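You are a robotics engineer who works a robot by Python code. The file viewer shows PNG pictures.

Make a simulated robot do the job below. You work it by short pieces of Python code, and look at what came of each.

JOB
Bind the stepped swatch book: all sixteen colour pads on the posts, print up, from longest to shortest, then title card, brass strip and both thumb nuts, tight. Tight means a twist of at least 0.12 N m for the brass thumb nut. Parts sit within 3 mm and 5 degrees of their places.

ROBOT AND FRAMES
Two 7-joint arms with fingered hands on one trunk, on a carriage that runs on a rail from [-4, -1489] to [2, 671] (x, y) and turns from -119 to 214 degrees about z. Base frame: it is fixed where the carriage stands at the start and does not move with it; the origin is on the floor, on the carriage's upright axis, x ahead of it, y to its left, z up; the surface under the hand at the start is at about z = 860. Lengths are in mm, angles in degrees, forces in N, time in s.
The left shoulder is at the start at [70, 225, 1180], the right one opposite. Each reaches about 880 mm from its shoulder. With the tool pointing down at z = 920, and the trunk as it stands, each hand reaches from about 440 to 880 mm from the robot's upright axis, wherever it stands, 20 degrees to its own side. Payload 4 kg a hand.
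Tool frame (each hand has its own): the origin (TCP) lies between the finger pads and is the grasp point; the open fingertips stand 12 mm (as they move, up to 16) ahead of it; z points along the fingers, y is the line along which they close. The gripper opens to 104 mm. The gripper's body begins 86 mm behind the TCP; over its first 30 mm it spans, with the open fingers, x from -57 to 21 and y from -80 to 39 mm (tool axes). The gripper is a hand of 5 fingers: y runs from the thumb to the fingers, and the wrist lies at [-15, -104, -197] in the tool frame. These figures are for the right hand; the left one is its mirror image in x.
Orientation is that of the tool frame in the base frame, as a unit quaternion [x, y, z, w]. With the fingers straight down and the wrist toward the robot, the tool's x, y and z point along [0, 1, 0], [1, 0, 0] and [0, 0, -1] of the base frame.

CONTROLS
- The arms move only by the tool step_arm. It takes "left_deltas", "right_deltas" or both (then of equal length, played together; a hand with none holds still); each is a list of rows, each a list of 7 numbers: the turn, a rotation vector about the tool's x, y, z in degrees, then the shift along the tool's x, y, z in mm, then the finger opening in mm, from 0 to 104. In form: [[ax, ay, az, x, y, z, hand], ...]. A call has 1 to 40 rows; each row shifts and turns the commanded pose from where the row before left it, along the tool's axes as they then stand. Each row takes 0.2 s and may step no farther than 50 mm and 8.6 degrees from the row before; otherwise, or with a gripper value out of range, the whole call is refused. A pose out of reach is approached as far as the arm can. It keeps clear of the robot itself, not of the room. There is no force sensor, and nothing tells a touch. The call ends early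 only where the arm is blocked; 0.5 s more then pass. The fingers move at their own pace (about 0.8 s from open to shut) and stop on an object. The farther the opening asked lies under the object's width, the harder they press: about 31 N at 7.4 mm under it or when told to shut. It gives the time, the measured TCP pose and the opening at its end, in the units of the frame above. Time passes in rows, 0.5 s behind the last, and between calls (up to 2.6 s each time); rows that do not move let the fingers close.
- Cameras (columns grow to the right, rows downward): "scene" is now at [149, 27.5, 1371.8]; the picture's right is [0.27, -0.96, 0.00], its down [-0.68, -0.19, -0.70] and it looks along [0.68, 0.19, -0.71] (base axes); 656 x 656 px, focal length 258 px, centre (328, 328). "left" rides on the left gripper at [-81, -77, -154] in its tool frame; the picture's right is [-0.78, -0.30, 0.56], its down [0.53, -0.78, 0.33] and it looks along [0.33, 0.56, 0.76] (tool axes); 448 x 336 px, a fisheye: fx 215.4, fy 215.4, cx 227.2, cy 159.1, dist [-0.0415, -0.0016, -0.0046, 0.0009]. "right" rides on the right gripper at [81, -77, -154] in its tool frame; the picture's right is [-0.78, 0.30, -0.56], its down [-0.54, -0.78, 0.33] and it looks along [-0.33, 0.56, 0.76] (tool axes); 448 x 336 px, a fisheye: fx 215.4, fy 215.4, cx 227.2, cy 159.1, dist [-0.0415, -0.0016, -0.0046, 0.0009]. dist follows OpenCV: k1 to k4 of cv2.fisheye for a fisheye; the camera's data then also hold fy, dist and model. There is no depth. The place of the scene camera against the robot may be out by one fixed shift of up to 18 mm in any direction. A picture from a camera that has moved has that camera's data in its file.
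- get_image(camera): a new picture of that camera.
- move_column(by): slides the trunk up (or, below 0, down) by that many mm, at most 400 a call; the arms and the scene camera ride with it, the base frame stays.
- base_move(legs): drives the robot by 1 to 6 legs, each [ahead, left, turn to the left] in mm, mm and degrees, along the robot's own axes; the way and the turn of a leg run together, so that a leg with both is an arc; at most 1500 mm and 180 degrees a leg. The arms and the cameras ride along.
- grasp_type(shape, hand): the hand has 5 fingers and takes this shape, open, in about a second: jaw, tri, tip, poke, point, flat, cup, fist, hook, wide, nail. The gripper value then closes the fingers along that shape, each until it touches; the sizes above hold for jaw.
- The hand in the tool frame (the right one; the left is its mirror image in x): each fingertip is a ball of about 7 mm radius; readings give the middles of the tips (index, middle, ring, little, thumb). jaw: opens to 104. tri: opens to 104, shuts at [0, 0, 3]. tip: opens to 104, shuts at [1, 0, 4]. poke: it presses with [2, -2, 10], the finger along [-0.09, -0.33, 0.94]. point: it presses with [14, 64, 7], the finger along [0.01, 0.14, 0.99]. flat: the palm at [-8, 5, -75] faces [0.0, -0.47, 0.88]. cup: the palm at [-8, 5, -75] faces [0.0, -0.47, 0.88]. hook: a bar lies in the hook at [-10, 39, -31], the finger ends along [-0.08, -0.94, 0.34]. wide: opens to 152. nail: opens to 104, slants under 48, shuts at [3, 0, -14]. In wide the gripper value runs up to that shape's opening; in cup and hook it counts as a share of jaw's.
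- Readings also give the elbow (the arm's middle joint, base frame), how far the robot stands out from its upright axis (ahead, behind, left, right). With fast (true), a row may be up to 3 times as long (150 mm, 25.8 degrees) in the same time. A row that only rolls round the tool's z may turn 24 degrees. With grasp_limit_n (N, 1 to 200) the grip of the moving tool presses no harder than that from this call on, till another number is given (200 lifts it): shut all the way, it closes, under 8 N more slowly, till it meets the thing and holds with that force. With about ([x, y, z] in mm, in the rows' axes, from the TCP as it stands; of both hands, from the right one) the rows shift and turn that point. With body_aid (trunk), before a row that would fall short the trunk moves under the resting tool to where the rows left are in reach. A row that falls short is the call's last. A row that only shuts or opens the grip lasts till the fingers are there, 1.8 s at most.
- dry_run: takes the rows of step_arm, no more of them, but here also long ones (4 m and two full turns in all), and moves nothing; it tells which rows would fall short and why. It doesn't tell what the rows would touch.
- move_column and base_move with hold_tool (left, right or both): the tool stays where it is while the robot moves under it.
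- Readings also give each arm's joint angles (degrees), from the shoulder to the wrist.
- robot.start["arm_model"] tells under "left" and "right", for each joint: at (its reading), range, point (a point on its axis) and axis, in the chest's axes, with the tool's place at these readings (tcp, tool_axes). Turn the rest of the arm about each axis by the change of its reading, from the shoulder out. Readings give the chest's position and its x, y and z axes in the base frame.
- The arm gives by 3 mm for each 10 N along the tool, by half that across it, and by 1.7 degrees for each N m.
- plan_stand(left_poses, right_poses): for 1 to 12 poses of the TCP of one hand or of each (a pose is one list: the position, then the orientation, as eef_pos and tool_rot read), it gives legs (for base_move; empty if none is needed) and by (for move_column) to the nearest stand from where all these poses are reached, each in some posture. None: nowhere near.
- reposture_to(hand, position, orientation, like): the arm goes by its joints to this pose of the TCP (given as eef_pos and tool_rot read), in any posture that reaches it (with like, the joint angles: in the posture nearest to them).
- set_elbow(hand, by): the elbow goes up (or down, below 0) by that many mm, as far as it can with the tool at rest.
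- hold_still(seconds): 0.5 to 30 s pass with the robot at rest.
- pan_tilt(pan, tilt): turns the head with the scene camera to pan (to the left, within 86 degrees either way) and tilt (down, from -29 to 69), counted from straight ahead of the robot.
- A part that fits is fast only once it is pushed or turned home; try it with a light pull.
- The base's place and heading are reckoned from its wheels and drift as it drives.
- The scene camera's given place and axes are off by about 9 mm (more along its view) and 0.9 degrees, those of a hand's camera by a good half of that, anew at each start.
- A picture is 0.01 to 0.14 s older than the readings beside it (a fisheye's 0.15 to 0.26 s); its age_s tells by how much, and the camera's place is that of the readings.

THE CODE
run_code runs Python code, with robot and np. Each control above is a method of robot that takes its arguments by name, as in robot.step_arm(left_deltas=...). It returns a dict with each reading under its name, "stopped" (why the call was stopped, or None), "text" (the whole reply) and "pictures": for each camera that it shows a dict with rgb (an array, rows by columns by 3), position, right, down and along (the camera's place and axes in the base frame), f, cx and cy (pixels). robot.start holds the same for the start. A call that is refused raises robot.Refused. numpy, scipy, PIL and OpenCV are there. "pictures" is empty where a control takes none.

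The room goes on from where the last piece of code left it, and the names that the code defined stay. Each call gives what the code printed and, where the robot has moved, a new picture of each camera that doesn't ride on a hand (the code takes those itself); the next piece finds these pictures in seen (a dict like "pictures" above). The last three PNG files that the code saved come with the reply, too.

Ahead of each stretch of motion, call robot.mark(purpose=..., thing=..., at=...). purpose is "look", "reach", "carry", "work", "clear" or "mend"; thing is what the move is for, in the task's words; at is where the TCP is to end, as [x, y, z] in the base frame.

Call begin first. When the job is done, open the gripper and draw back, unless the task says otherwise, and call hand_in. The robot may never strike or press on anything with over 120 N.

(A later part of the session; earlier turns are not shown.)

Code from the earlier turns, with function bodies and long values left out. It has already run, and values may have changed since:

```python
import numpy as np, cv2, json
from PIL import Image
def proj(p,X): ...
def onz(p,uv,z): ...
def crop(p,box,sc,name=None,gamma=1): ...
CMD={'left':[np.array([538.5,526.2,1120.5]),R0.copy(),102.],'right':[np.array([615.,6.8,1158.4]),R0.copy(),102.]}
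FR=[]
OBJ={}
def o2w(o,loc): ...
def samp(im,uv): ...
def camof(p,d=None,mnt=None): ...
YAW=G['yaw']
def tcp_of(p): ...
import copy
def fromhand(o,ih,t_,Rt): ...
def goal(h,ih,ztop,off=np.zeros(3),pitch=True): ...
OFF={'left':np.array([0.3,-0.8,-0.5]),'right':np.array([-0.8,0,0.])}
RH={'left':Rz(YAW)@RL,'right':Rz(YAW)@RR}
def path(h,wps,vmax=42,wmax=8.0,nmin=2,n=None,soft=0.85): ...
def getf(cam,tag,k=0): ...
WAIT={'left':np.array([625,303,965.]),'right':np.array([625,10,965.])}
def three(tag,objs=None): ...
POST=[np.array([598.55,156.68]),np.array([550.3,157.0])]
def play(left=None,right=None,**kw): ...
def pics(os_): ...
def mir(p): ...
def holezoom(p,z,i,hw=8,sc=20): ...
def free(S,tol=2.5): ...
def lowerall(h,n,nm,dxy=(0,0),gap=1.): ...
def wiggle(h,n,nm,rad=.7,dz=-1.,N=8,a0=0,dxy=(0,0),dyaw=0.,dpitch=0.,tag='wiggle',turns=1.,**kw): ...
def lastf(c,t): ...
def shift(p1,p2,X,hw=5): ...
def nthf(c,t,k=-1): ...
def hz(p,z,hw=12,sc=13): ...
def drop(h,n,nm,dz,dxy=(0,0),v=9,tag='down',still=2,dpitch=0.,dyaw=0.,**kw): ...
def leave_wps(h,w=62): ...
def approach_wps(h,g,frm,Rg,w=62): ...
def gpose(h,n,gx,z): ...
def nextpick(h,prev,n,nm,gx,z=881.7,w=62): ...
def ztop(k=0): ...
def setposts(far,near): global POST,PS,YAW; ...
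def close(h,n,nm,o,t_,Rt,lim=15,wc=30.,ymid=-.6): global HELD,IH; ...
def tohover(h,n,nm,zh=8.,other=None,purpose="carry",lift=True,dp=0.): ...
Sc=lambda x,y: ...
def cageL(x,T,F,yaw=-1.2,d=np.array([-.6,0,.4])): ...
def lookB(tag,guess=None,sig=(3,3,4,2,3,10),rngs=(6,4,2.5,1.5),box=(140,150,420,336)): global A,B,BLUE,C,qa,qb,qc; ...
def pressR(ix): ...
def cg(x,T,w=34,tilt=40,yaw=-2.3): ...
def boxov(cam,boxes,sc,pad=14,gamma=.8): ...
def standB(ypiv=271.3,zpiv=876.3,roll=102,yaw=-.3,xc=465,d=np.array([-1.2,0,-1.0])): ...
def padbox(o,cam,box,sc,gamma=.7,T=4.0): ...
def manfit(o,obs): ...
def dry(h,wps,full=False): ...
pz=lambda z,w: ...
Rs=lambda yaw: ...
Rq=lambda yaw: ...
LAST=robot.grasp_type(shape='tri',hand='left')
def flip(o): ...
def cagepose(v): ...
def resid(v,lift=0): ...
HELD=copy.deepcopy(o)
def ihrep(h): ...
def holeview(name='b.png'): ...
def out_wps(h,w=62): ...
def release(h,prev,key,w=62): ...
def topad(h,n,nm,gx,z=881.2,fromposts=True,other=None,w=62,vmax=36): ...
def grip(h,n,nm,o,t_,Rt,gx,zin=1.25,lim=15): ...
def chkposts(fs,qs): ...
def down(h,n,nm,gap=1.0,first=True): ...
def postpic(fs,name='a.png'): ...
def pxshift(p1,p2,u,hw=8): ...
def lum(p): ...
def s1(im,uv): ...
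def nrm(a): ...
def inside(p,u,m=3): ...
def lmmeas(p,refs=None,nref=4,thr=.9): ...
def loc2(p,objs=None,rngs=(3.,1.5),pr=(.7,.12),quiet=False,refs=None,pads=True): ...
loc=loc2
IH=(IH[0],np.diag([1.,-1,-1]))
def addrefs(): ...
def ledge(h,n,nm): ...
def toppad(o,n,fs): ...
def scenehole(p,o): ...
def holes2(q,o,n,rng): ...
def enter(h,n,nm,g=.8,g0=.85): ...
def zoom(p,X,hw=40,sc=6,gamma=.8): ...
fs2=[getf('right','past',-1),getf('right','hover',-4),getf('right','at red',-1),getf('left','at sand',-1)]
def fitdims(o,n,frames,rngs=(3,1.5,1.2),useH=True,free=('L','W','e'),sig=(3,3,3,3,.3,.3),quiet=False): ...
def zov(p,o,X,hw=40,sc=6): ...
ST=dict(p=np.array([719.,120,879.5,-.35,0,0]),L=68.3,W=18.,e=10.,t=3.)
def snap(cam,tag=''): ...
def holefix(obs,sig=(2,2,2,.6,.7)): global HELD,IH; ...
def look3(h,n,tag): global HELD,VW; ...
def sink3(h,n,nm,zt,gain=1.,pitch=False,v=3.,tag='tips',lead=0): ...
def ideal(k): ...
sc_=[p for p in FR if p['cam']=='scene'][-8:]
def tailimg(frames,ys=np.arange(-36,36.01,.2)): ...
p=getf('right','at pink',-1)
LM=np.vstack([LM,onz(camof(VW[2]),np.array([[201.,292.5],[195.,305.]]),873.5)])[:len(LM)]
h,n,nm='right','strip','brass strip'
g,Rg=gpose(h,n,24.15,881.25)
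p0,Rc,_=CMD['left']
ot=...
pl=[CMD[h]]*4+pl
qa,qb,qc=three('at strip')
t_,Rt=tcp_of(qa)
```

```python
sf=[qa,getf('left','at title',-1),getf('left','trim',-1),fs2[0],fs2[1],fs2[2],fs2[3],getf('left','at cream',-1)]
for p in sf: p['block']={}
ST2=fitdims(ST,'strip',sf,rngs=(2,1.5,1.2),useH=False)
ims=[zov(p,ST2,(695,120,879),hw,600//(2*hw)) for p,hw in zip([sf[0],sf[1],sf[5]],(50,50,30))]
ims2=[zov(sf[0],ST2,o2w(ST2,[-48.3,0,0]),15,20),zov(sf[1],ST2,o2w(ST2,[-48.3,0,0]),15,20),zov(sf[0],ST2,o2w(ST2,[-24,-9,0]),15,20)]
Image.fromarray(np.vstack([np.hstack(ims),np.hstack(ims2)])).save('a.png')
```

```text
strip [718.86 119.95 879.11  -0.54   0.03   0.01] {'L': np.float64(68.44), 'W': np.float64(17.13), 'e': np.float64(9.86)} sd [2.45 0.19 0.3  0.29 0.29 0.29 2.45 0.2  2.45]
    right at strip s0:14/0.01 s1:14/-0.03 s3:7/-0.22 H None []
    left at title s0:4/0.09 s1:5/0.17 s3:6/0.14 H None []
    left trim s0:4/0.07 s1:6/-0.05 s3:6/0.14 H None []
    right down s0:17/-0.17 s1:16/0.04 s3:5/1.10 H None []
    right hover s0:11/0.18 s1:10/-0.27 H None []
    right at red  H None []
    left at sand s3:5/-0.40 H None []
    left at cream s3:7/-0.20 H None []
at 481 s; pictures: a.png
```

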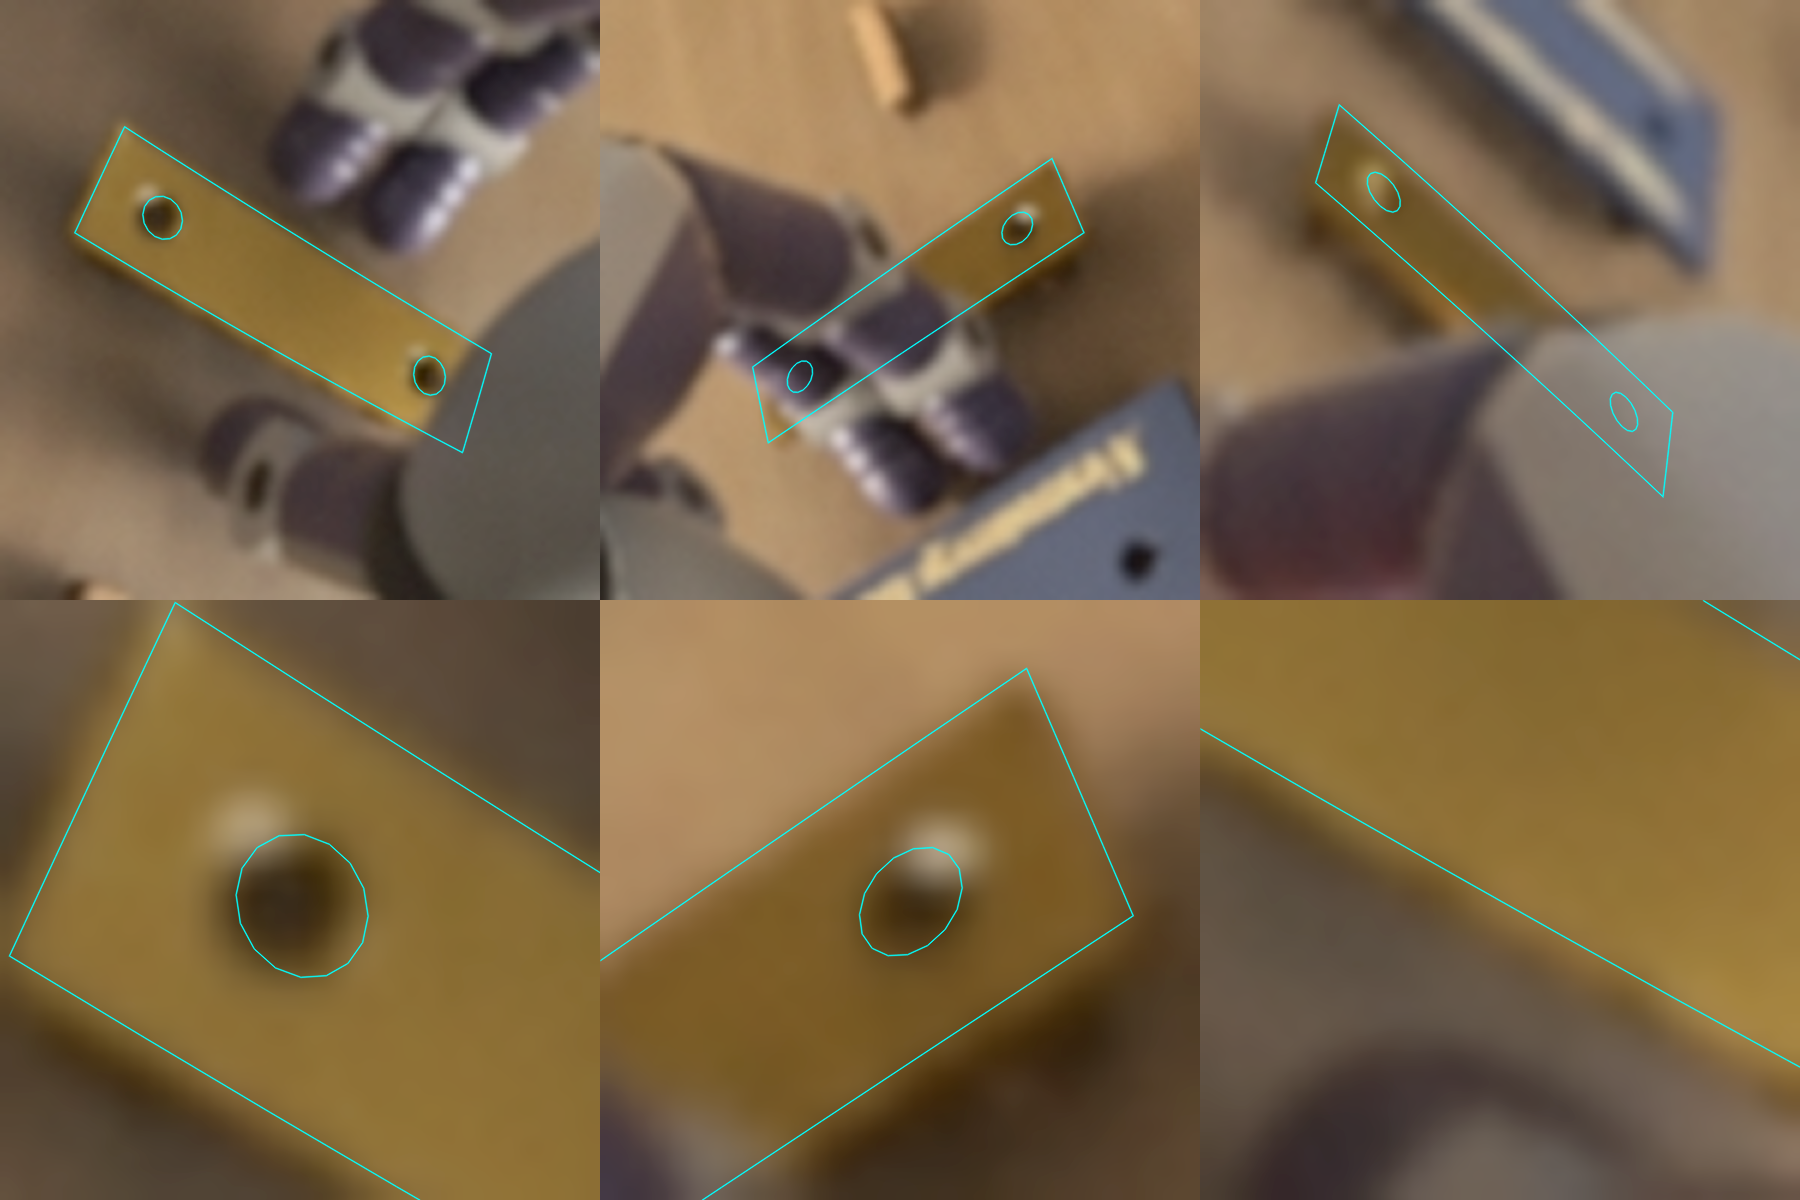

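```python
ST=ST2; ST['W']=17.6; ST['p'][0]=718.6; ST['p'][1]=119.8
p0,Rc,w=CMD[h]; p1=p0+[0,.2,-.45]; robot.mark(purpose="reach",thing=nm,at=p1.tolist()); REF=[qa,qb,qc]; addrefs()
play(right=[[p1,Rc,w]]*3); q=snap(h,'trim'); loc(q,pr=(1.,.2)); t_,Rt=tcp_of(q); c=Rt.T@(o2w(ST,[-24.15,0,0])-t_); print('now',c,t_)
if 880.55<t_[2]<881.35:
    OBJ['strip']=ST; close(h,n,nm,ST,t_,Rt,15,wc=3.,ymid=-1.5)
    q=snap(h,'closed'); loc(q,pr=(1.,.2)); Image.fromarray(zov(q,[fromhand(HELD,IH,*tcp_of(q))],(695,120,880),60,8)).save('a.png')
```

```text
right cmd [696.66 121.05 879.7 ] err [-1.26  1.65  1.4 ] rot [ 0.23 -0.12  0.01] w 29.4 t 481.6 n 3
right trim d [-0.72 -0.31 -0.8  -0.03 -0.12 -0.02] sd [0.24 0.32 0.5  0.13 0.14 0.07] n 18 lm 6 rms 0.94
now [ 0.89 -2.72  2.  ] [695.35 122.74 881.13]
right cmd [696.66 121.05 879.7 ] err [-1.26  1.55  1.2 ] rot [ 0.23 -0.12  0.01] w 13.8 t 483.1 n 1
[[8.1, 11.6, 2.7], [-8.4, 11.4, 4.3], [-25.9, -7.0, -60.7], [-35.4, -7.3, -66.1], [-0.1, -15.2, 3.1]]
right closed d [-0.57 -0.37 -0.91 -0.03 -0.14 -0.03] sd [0.25 0.32 0.49 0.12 0.13 0.07] n 18 lm 6 rms 0.94
at 483 s; pictures: scene, a.png
```

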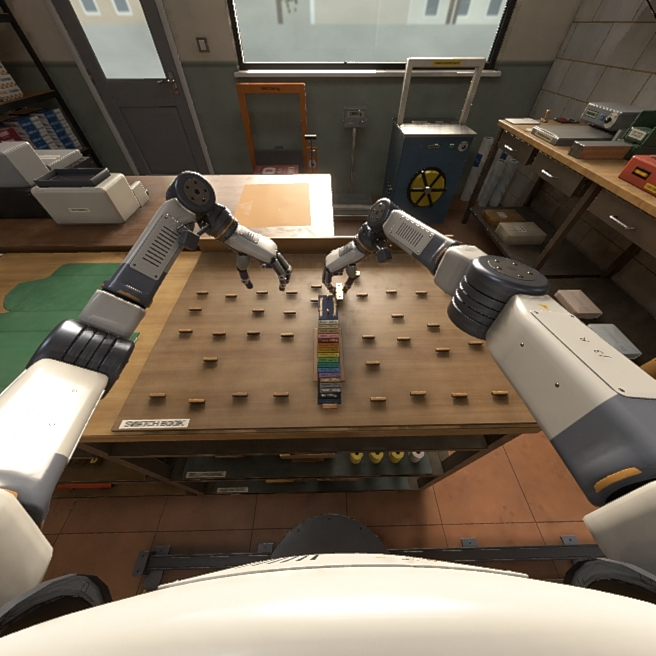

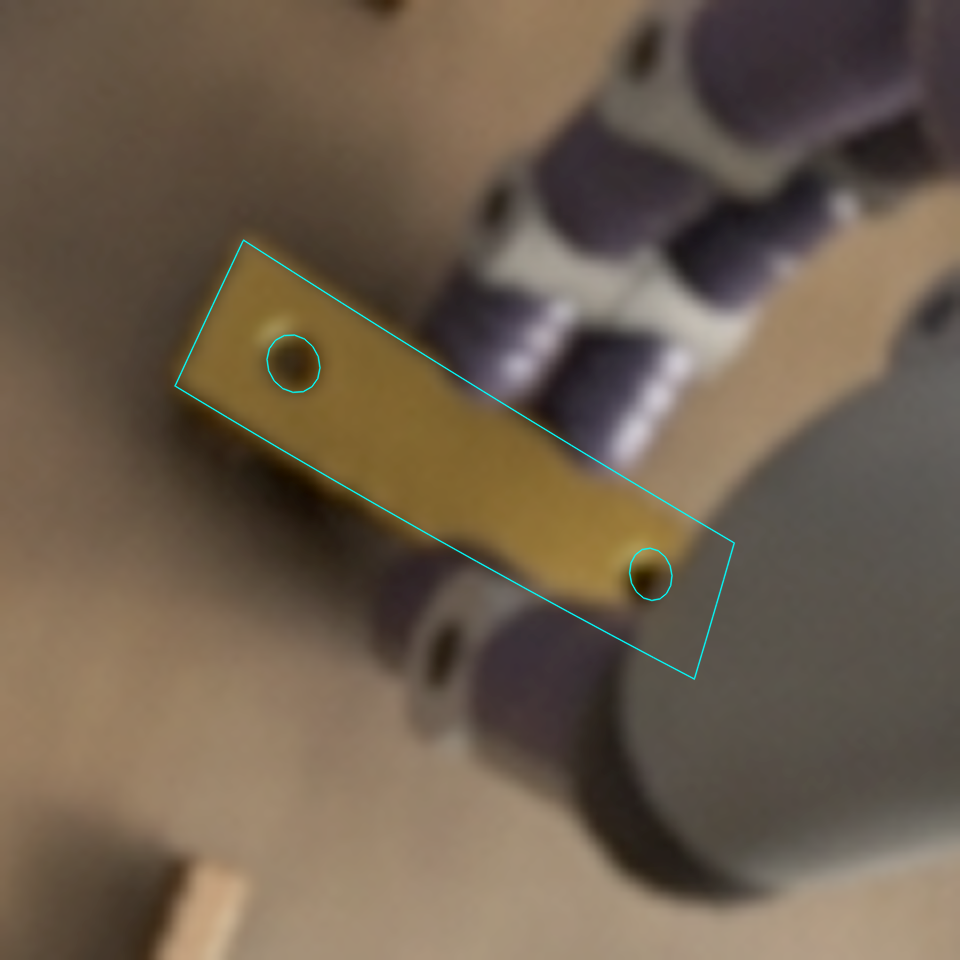

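```python
tg,Rg=goal(h,IH,966.,np.array([-.9,2.1,1.5]),pitch=False); p0,Rc,w=CMD[h]; print(tg)
wps=[(p0+[0,0,12],Rc,w),(p0+[-5,2,50],Rc,w),(np.r_[p0[0]-28,p0[1]+10,tg[2]-1],Rg,w),(tg+[35,-4,3],Rg,w),(tg,Rg,w)]
pl=path(h,wps,vmax=26); robot.mark(purpose="carry",thing=nm,at=tg.tolist()); play(right=pl+[pl[-1]]*2)
S=look3(h,n,'hover')
```

```text
[575.96 155.44 966.5 ]
right cmd [575.96 155.44 966.5 ] err [0.04 1.16 2.8 ] rot [-0.11  0.12 -0.2 ] w 13.8 t 485.9 n 13
off [-0.4   2.48  2.4 ] sd [0.18 0.18 0.16] | by hand: err [0.59 0.32 0.39 0.44] z [966.76 967.05] width 13.8
at 486 s; pictures: scene, a.png, b.png
```

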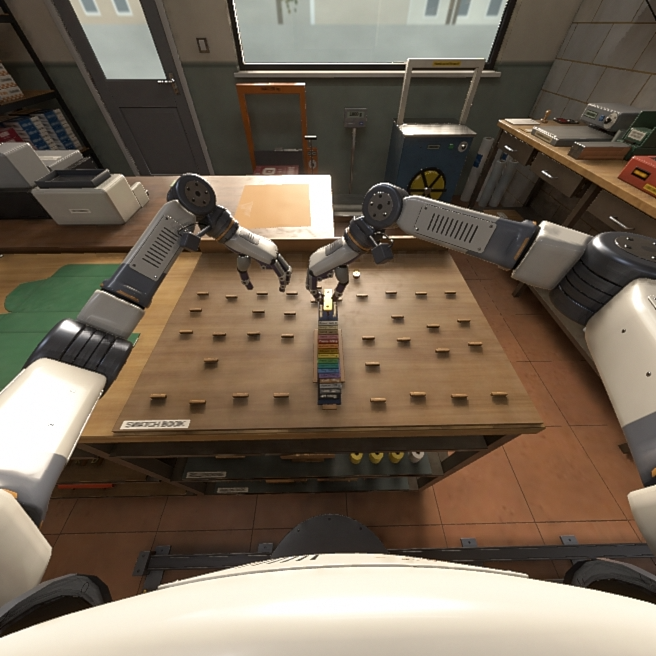

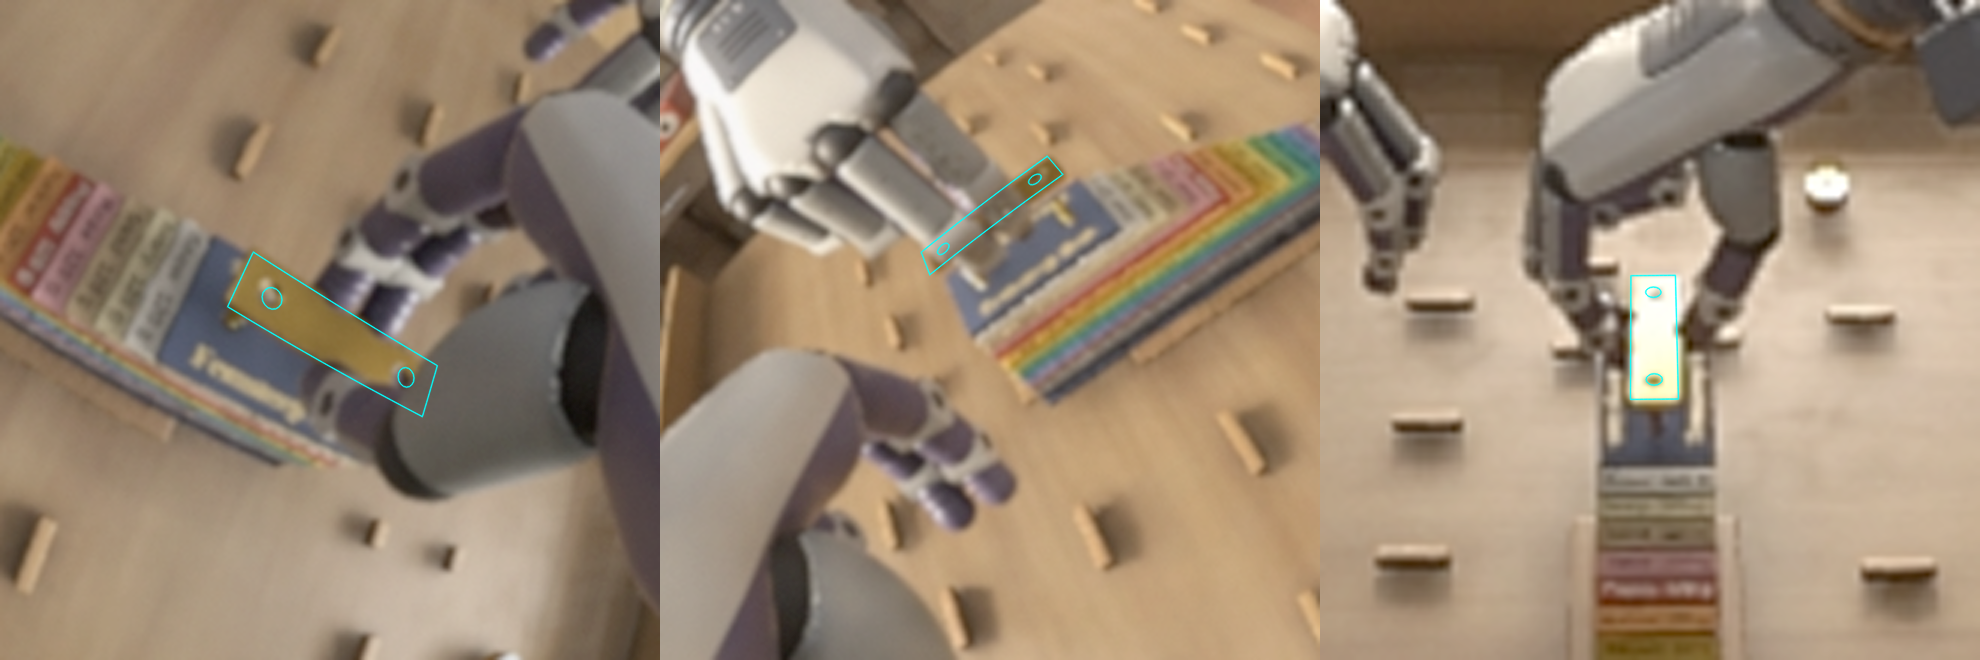

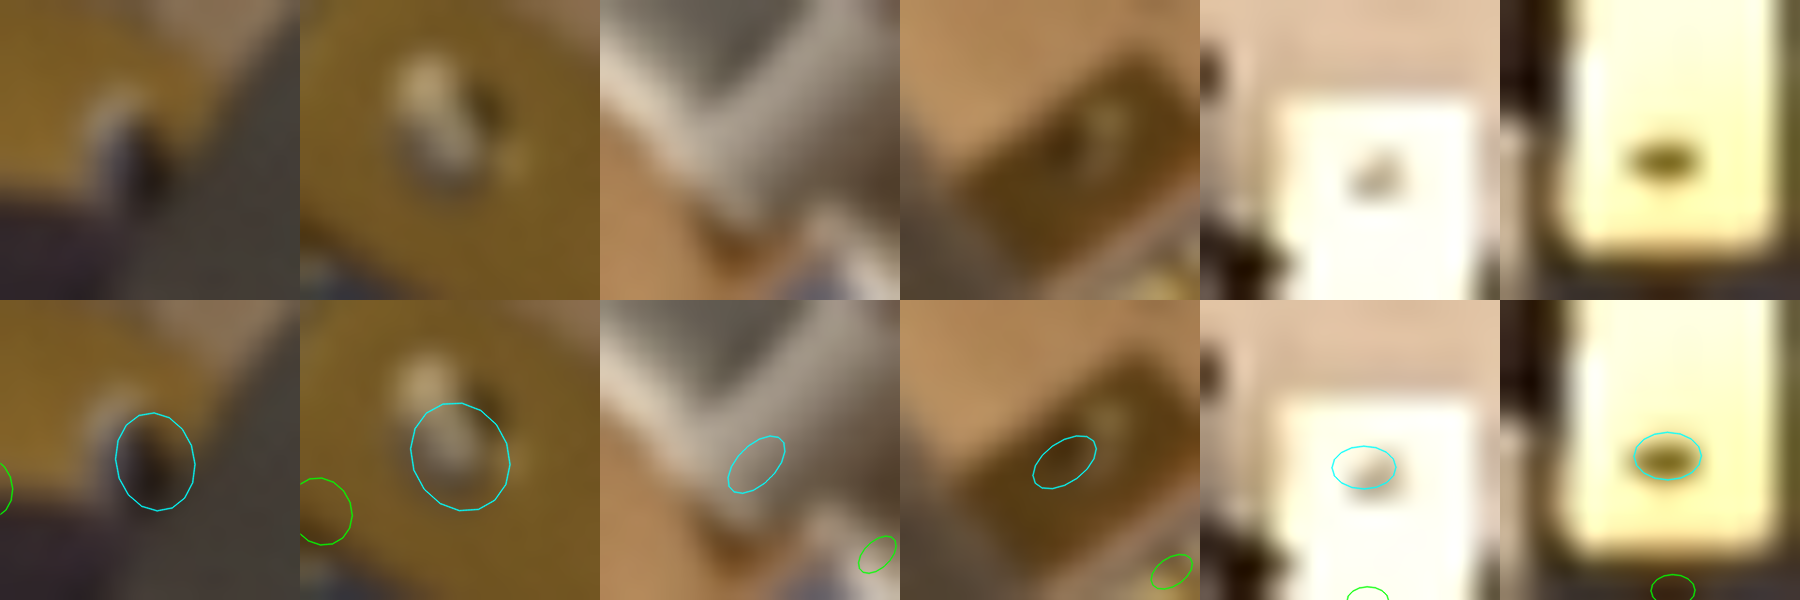

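```python
holefix([(0,0,-25,3,.3),(0,1,-13,-13,.3),(1,1,14,-16,.5),(2,0,12,7,.25),(2,1,-3,4,.2)],sig=(2,2,1.5,2,1.5)); ihrep(h)
S=sink3(h,n,nm,956.,gain=.9,v=5,pitch=True)
```

```text
dx [-1.28 -0.39  0.18 -1.1   0.92] res [ 0.6  0.3 -0.3 -0.4 -0.7  0.4 -0.4  0.6  0.5  0.3] 
err [-0.71 -0.53 -0.88  0.52] z [966.55 967.63]
gx 22.1 pinch y,z [-1.84  1.86] ypr [1.39 1.13 0.13]
corr [  0.64   0.05 -11.05] [-0.03 -1.14  1.12]
right cmd [576.61 155.49 955.45] err [0.19 1.91 0.75] rot [ 0.14 -0.   -0.06] w 13.8 t 487.1 n 5
off [0.24 1.94 0.36] sd [0.15 0.17 0.15] | by hand: err [ 0.68 -0.5   0.47 -0.6 ] z [953.96 953.95] width 13.8
at 487 s; pictures: scene, a.png, b.png
```

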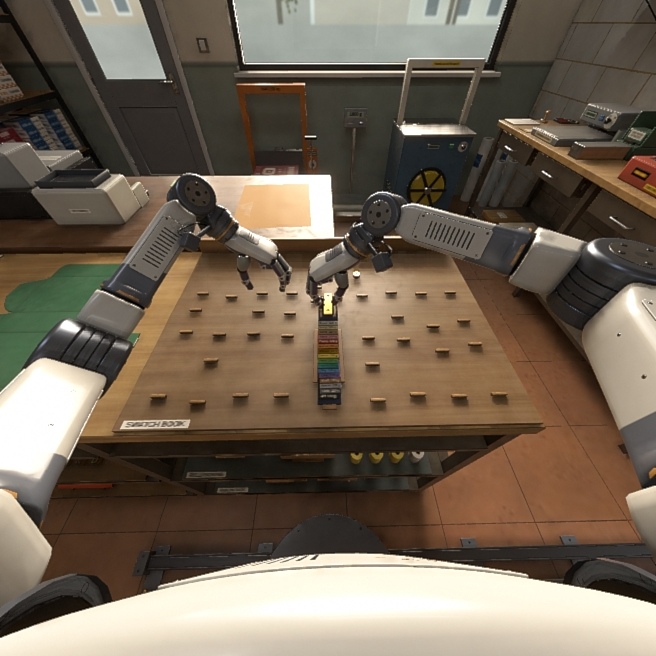

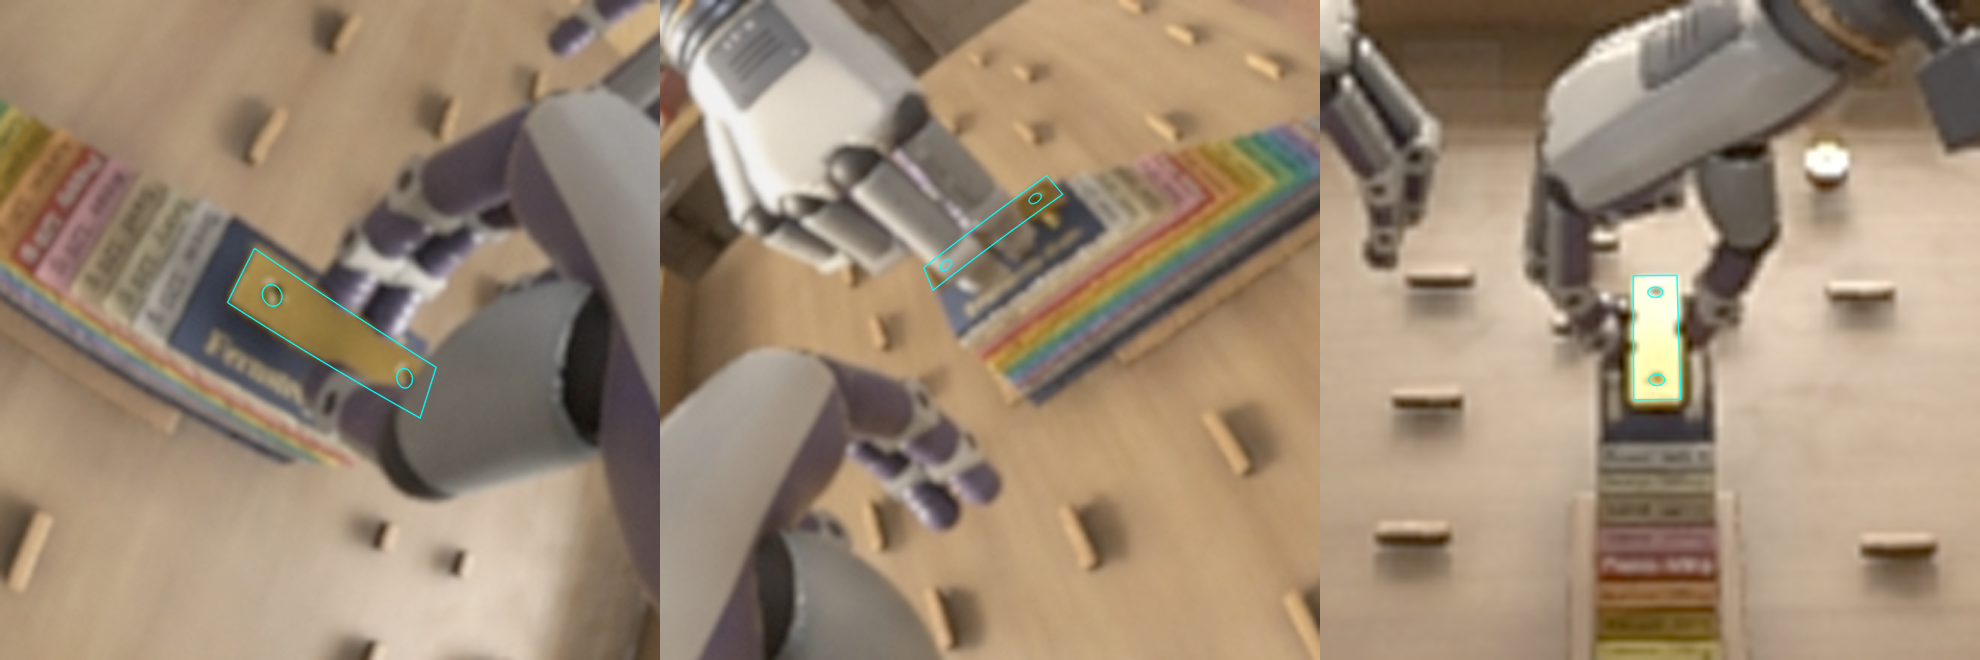

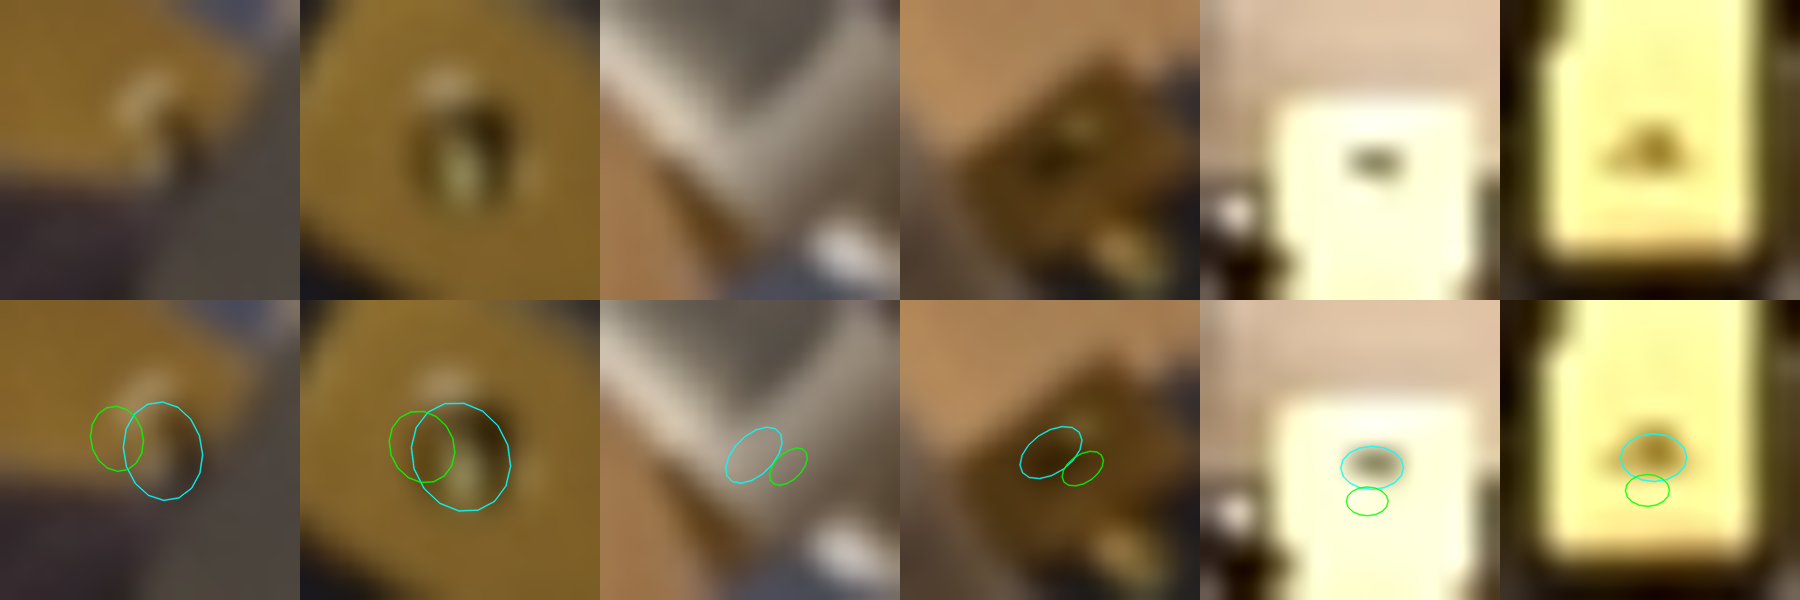

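```python
S=sink3(h,n,nm,948.6,gain=.8,v=1.6,lead=1,tag='down')
```

```text
corr [-0.46  0.44 -5.35] [-0.    0.   -0.09]
right cmd [576.15 155.93 950.1 ] err [0.85 1.57 2.3 ] rot [ 0.14 -0.    0.03] w 13.8 t 488.6 n 7
off [-0.36  1.81  1.5 ] sd [0.14 0.15 0.15] | by hand: err [-0.38 -0.19 -0.59 -0.29] z [949.75 949.72] width 13.8
at 489 s; pictures: scene, a.png, b.png
```

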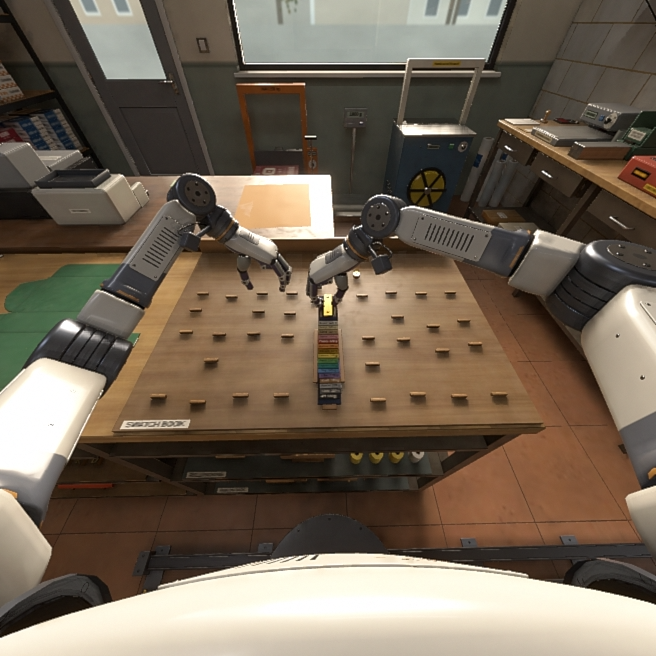

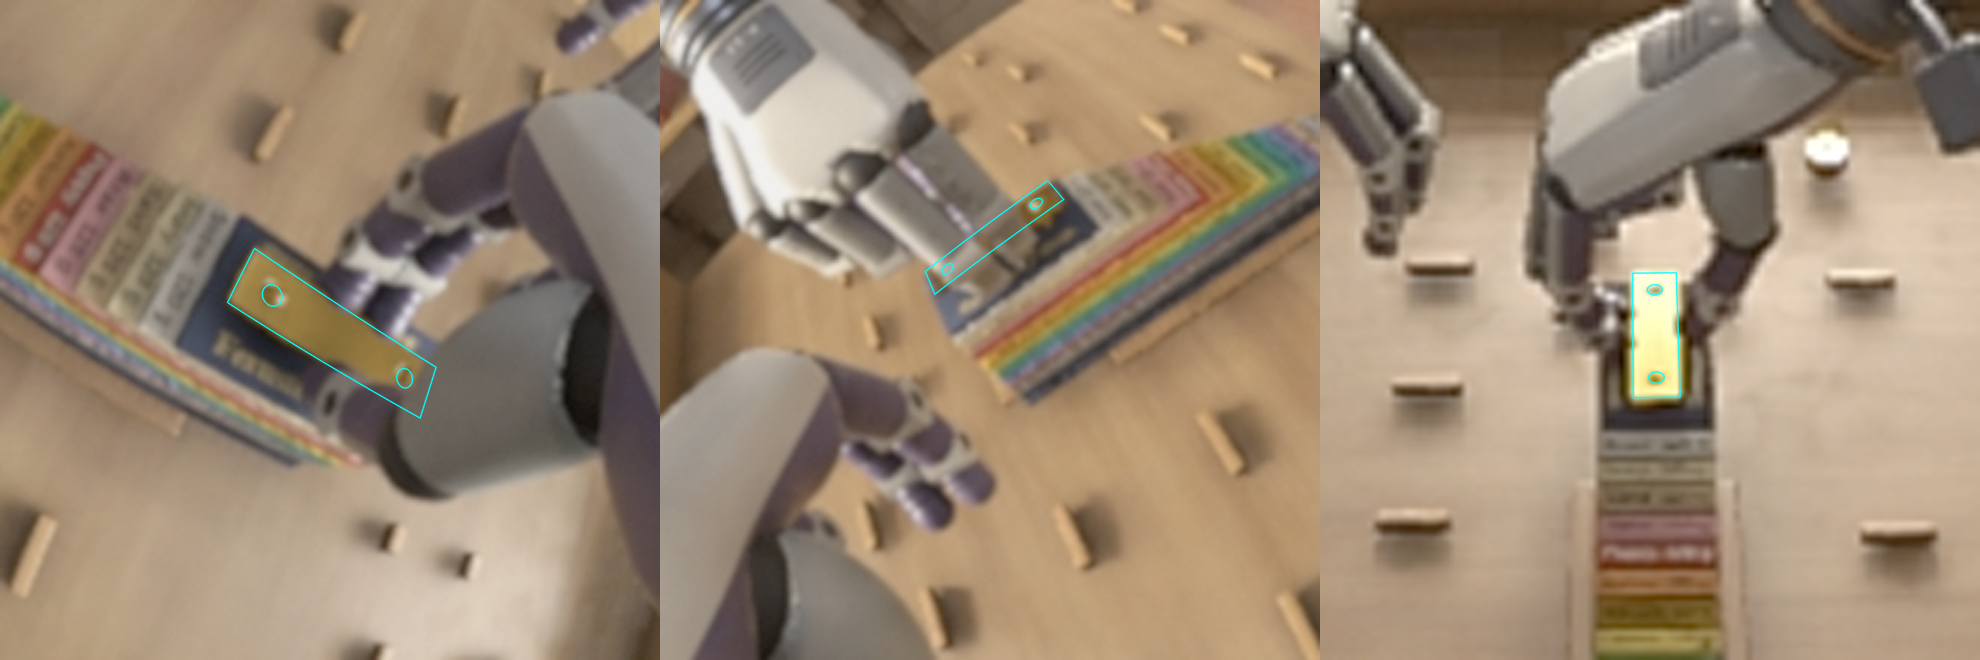

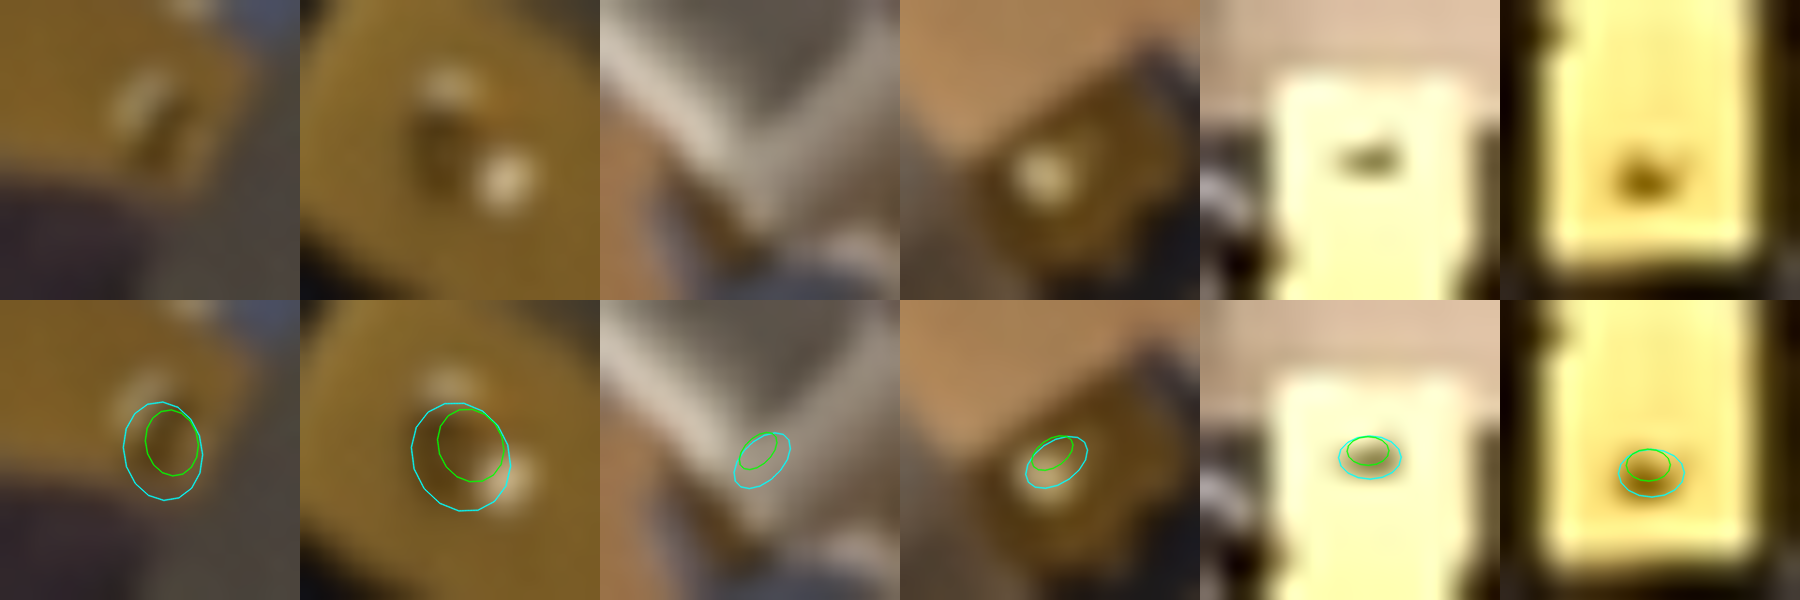

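```python
qa,qb,qc=three('before strip release')
Image.fromarray(np.hstack([crop(qa,(0,0,448,336),2),crop(qb,(0,0,448,336),2)])).save('a.png')
crop(qc,(150,80,560,420),3,'b.png')
print(LAST['text'])
```

```text
right before strip release d [-0.02  1.14 -0.73  0.01 -0.06 -0.01] sd [0.14 0.15 0.15 0.05 0.07 0.02] n 28 lm 11 rms 1.17
left before strip release d [ 0.89  0.5   1.47  0.03 -0.13 -0.05] sd [0.13 0.12 0.14 0.06 0.06 0.03] n 28 lm 11 rms 0.56
scene before strip release d [ 0.26 -0.41  0.28  0.04  0.06 -0.02] sd [0.42 0.59 0.39 0.04 0.05 0.03] n 40 lm 17 rms 0.54
clock: 488.6
left_eef_pos: [625.1, 303.8, 964.0]
left_tool_rot: [1.0, -0.003, 0.0, 0.0]
left_width: 61.8
left_shape: tri
left_fingertips: [[-7.4, 38.0, 3.9], [9.1, 37.7, 4.2], [25.3, -6.4, -55.9], [35.8, -7.5, -61.6], [0.1, -38.5, 3.0]]
left_joint angles: [63.5, 25.5, -40.6, 67.7, 84.8, -93.4, -58.8]
left_elbow: [357.4, 516.3, 1058.3]
right_eef_pos: [577.0, 157.5, 952.4]
right_tool_rot: [-0.004, 1.0, 0.001, 0.01]
right_width: 13.8
right_shape: tri
right_fingertips: [[9.0, 12.1, 4.5], [-8.4, 11.4, 4.3], [-25.1, -3.6, -64.8], [-36.4, -4.6, -70.0], [1.2, -15.2, 1.7]]
right_joint angles: [84.8, 25.5, -87.9, 79.8, 109.0, -59.5, -43.4]
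right_elbow: [383.8, -190.7, 1154.6]
right joints allow a turn about the tool's z of: [210.0, -120.0]
trunk travel left (down, up): [-679.0, 261.0]
robot x, y, heading: [0.6, 157.6, 0.0]
stands out: [691.0, 228.0, 732.0, 1869.0]
chest position: [1.2, 159.1, 1184.2]
chest axes: [[1.0, -0.0008, 0.0], [0.0008, 1.0, 0.0], [0.0, 0.0, 1.0]]
head pan, tilt: [0.1, 49.9]
at 489 s; pictures: a.png, b.png
```

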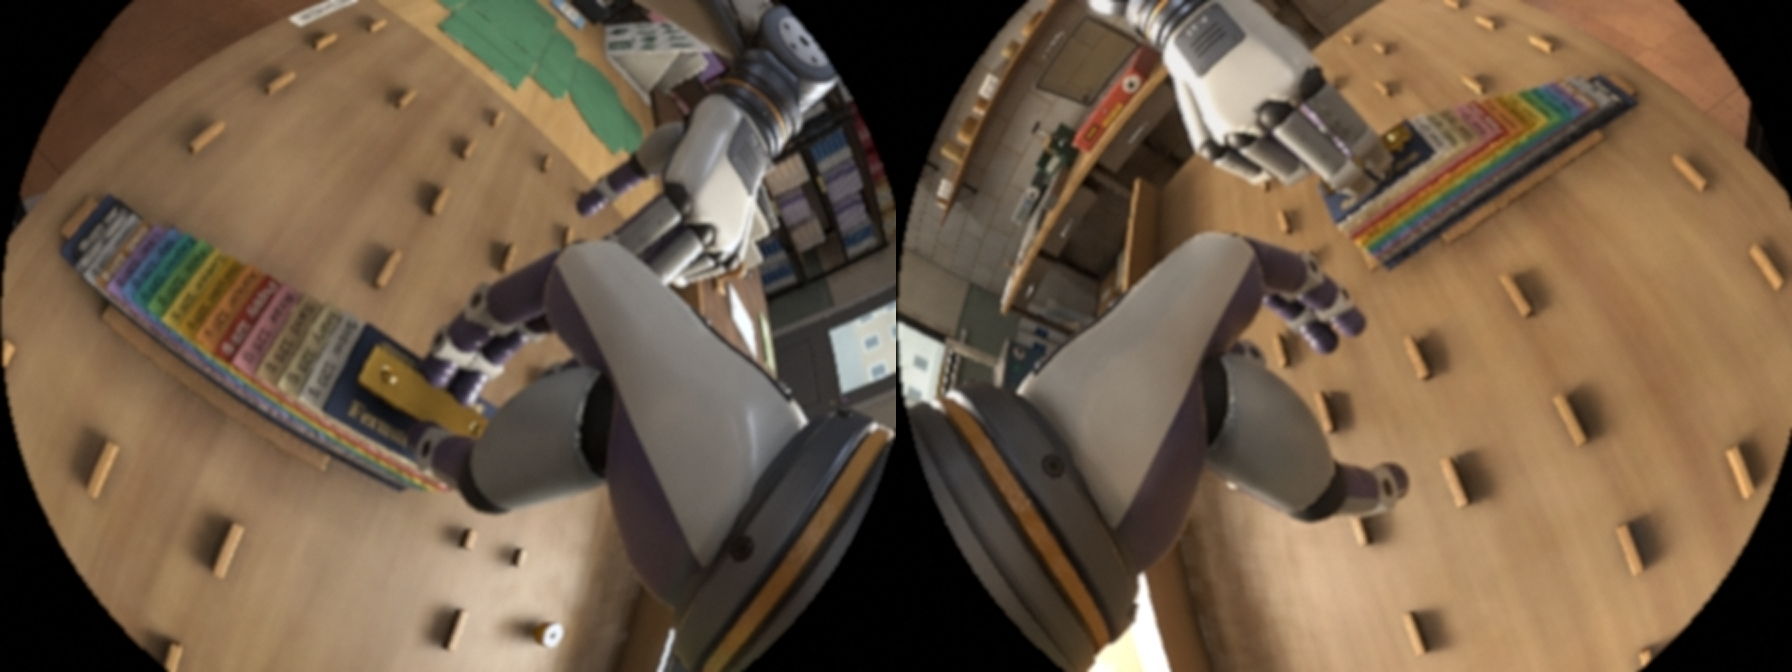

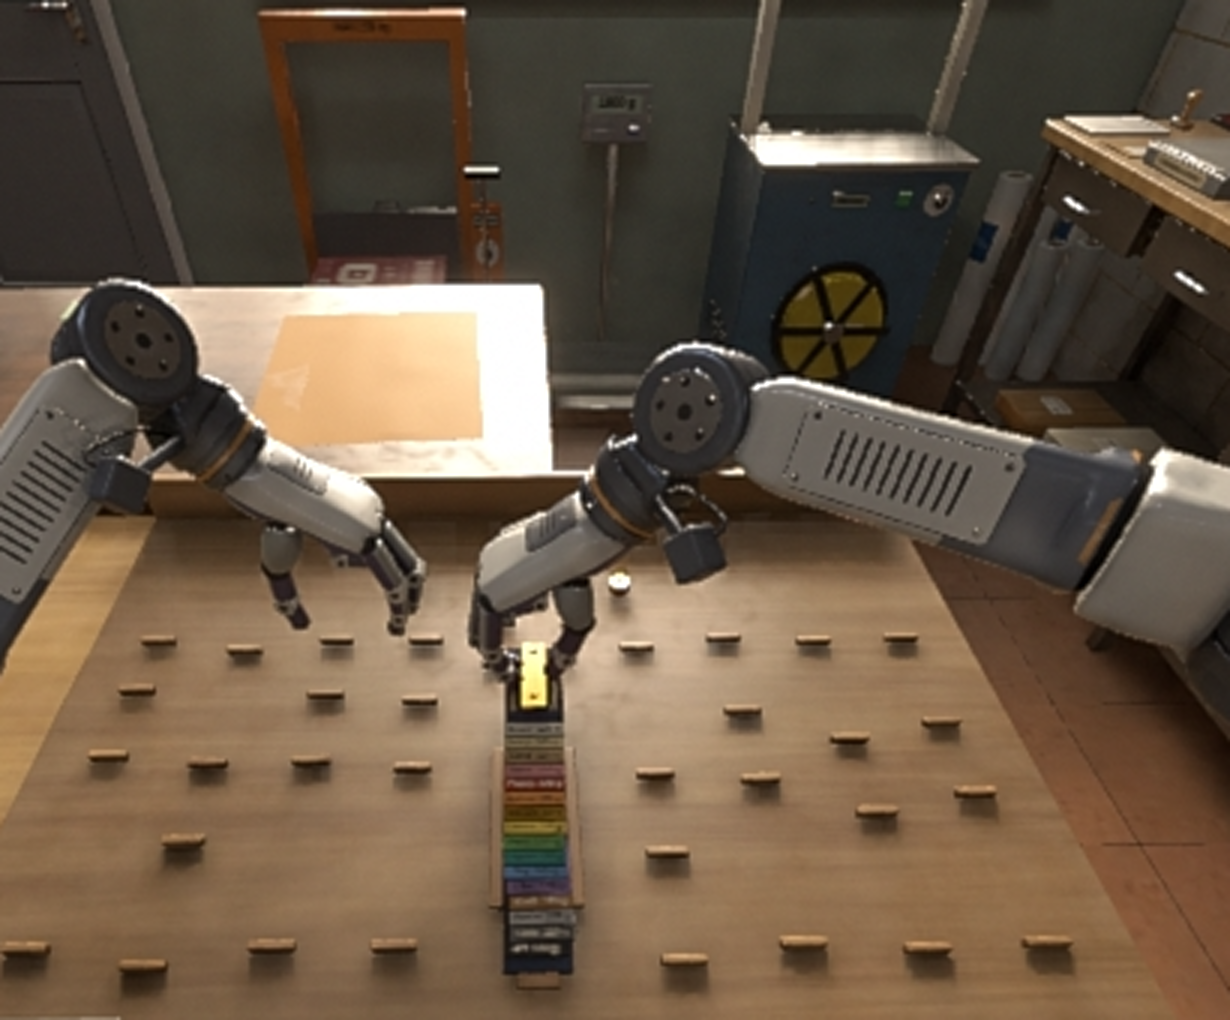

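```python
h='right'; p0,Rc,w0=CMD[h]
robot.mark(purpose="carry",thing="brass strip",at=(p0+[0,0,-1.6]).tolist())
play(right=[[p0+[0,0,-1.6],Rc,w0]],tol=4.5)
p1=CMD[h][0].copy()
robot.mark(purpose="clear",thing="brass strip",at=(p1+[0,0,22]).tolist())
play(right=[[p1,Rc,40.]],tol=4.5)
play(right=path('right',[(p1+[0,0,22],Rc,40.)])+[[p1+[0,0,22],Rc,40.]],tol=4.5)
qa,qb,qc=three('strip released')
X=[574,156,942]
Image.fromarray(np.hstack([zoom(qa,X,45,6)[0],zoom(qb,X,45,6)[0],zoom(qc,X,30,9)[0]])).save('a.png')
```

```text
right cmd [576.15 155.93 948.5 ] err [0.85 1.67 3.5 ] rot [ 0.14 -0.    0.03] w 13.8 t 489.1 n 1
right cmd [576.15 155.93 948.5 ] err [0.25 0.47 1.2 ] rot [ 0.14 -0.    0.03] w 41.4 t 490.7 n 1
right cmd [576.15 155.93 970.5 ] err [0.65 2.27 2.4 ] rot [ 0.14 -0.    0.03] w 41.4 t 491.6 n 3
right strip released d [ 0.19  0.73 -0.22  0.02 -0.22  0.1 ] sd [0.18 0.18 0.16 0.06 0.08 0.02] n 24 lm 9 rms 0.68
left strip released d [ 0.74  0.64  1.59  0.03 -0.15 -0.04] sd [0.13 0.13 0.14 0.06 0.06 0.03] n 28 lm 11 rms 0.61
scene strip released d [ 0.15 -0.56  0.24  0.05  0.05 -0.01] sd [0.42 0.59 0.4  0.04 0.05 0.03] n 40 lm 17 rms 0.57
at 492 s; pictures: scene, a.png
```

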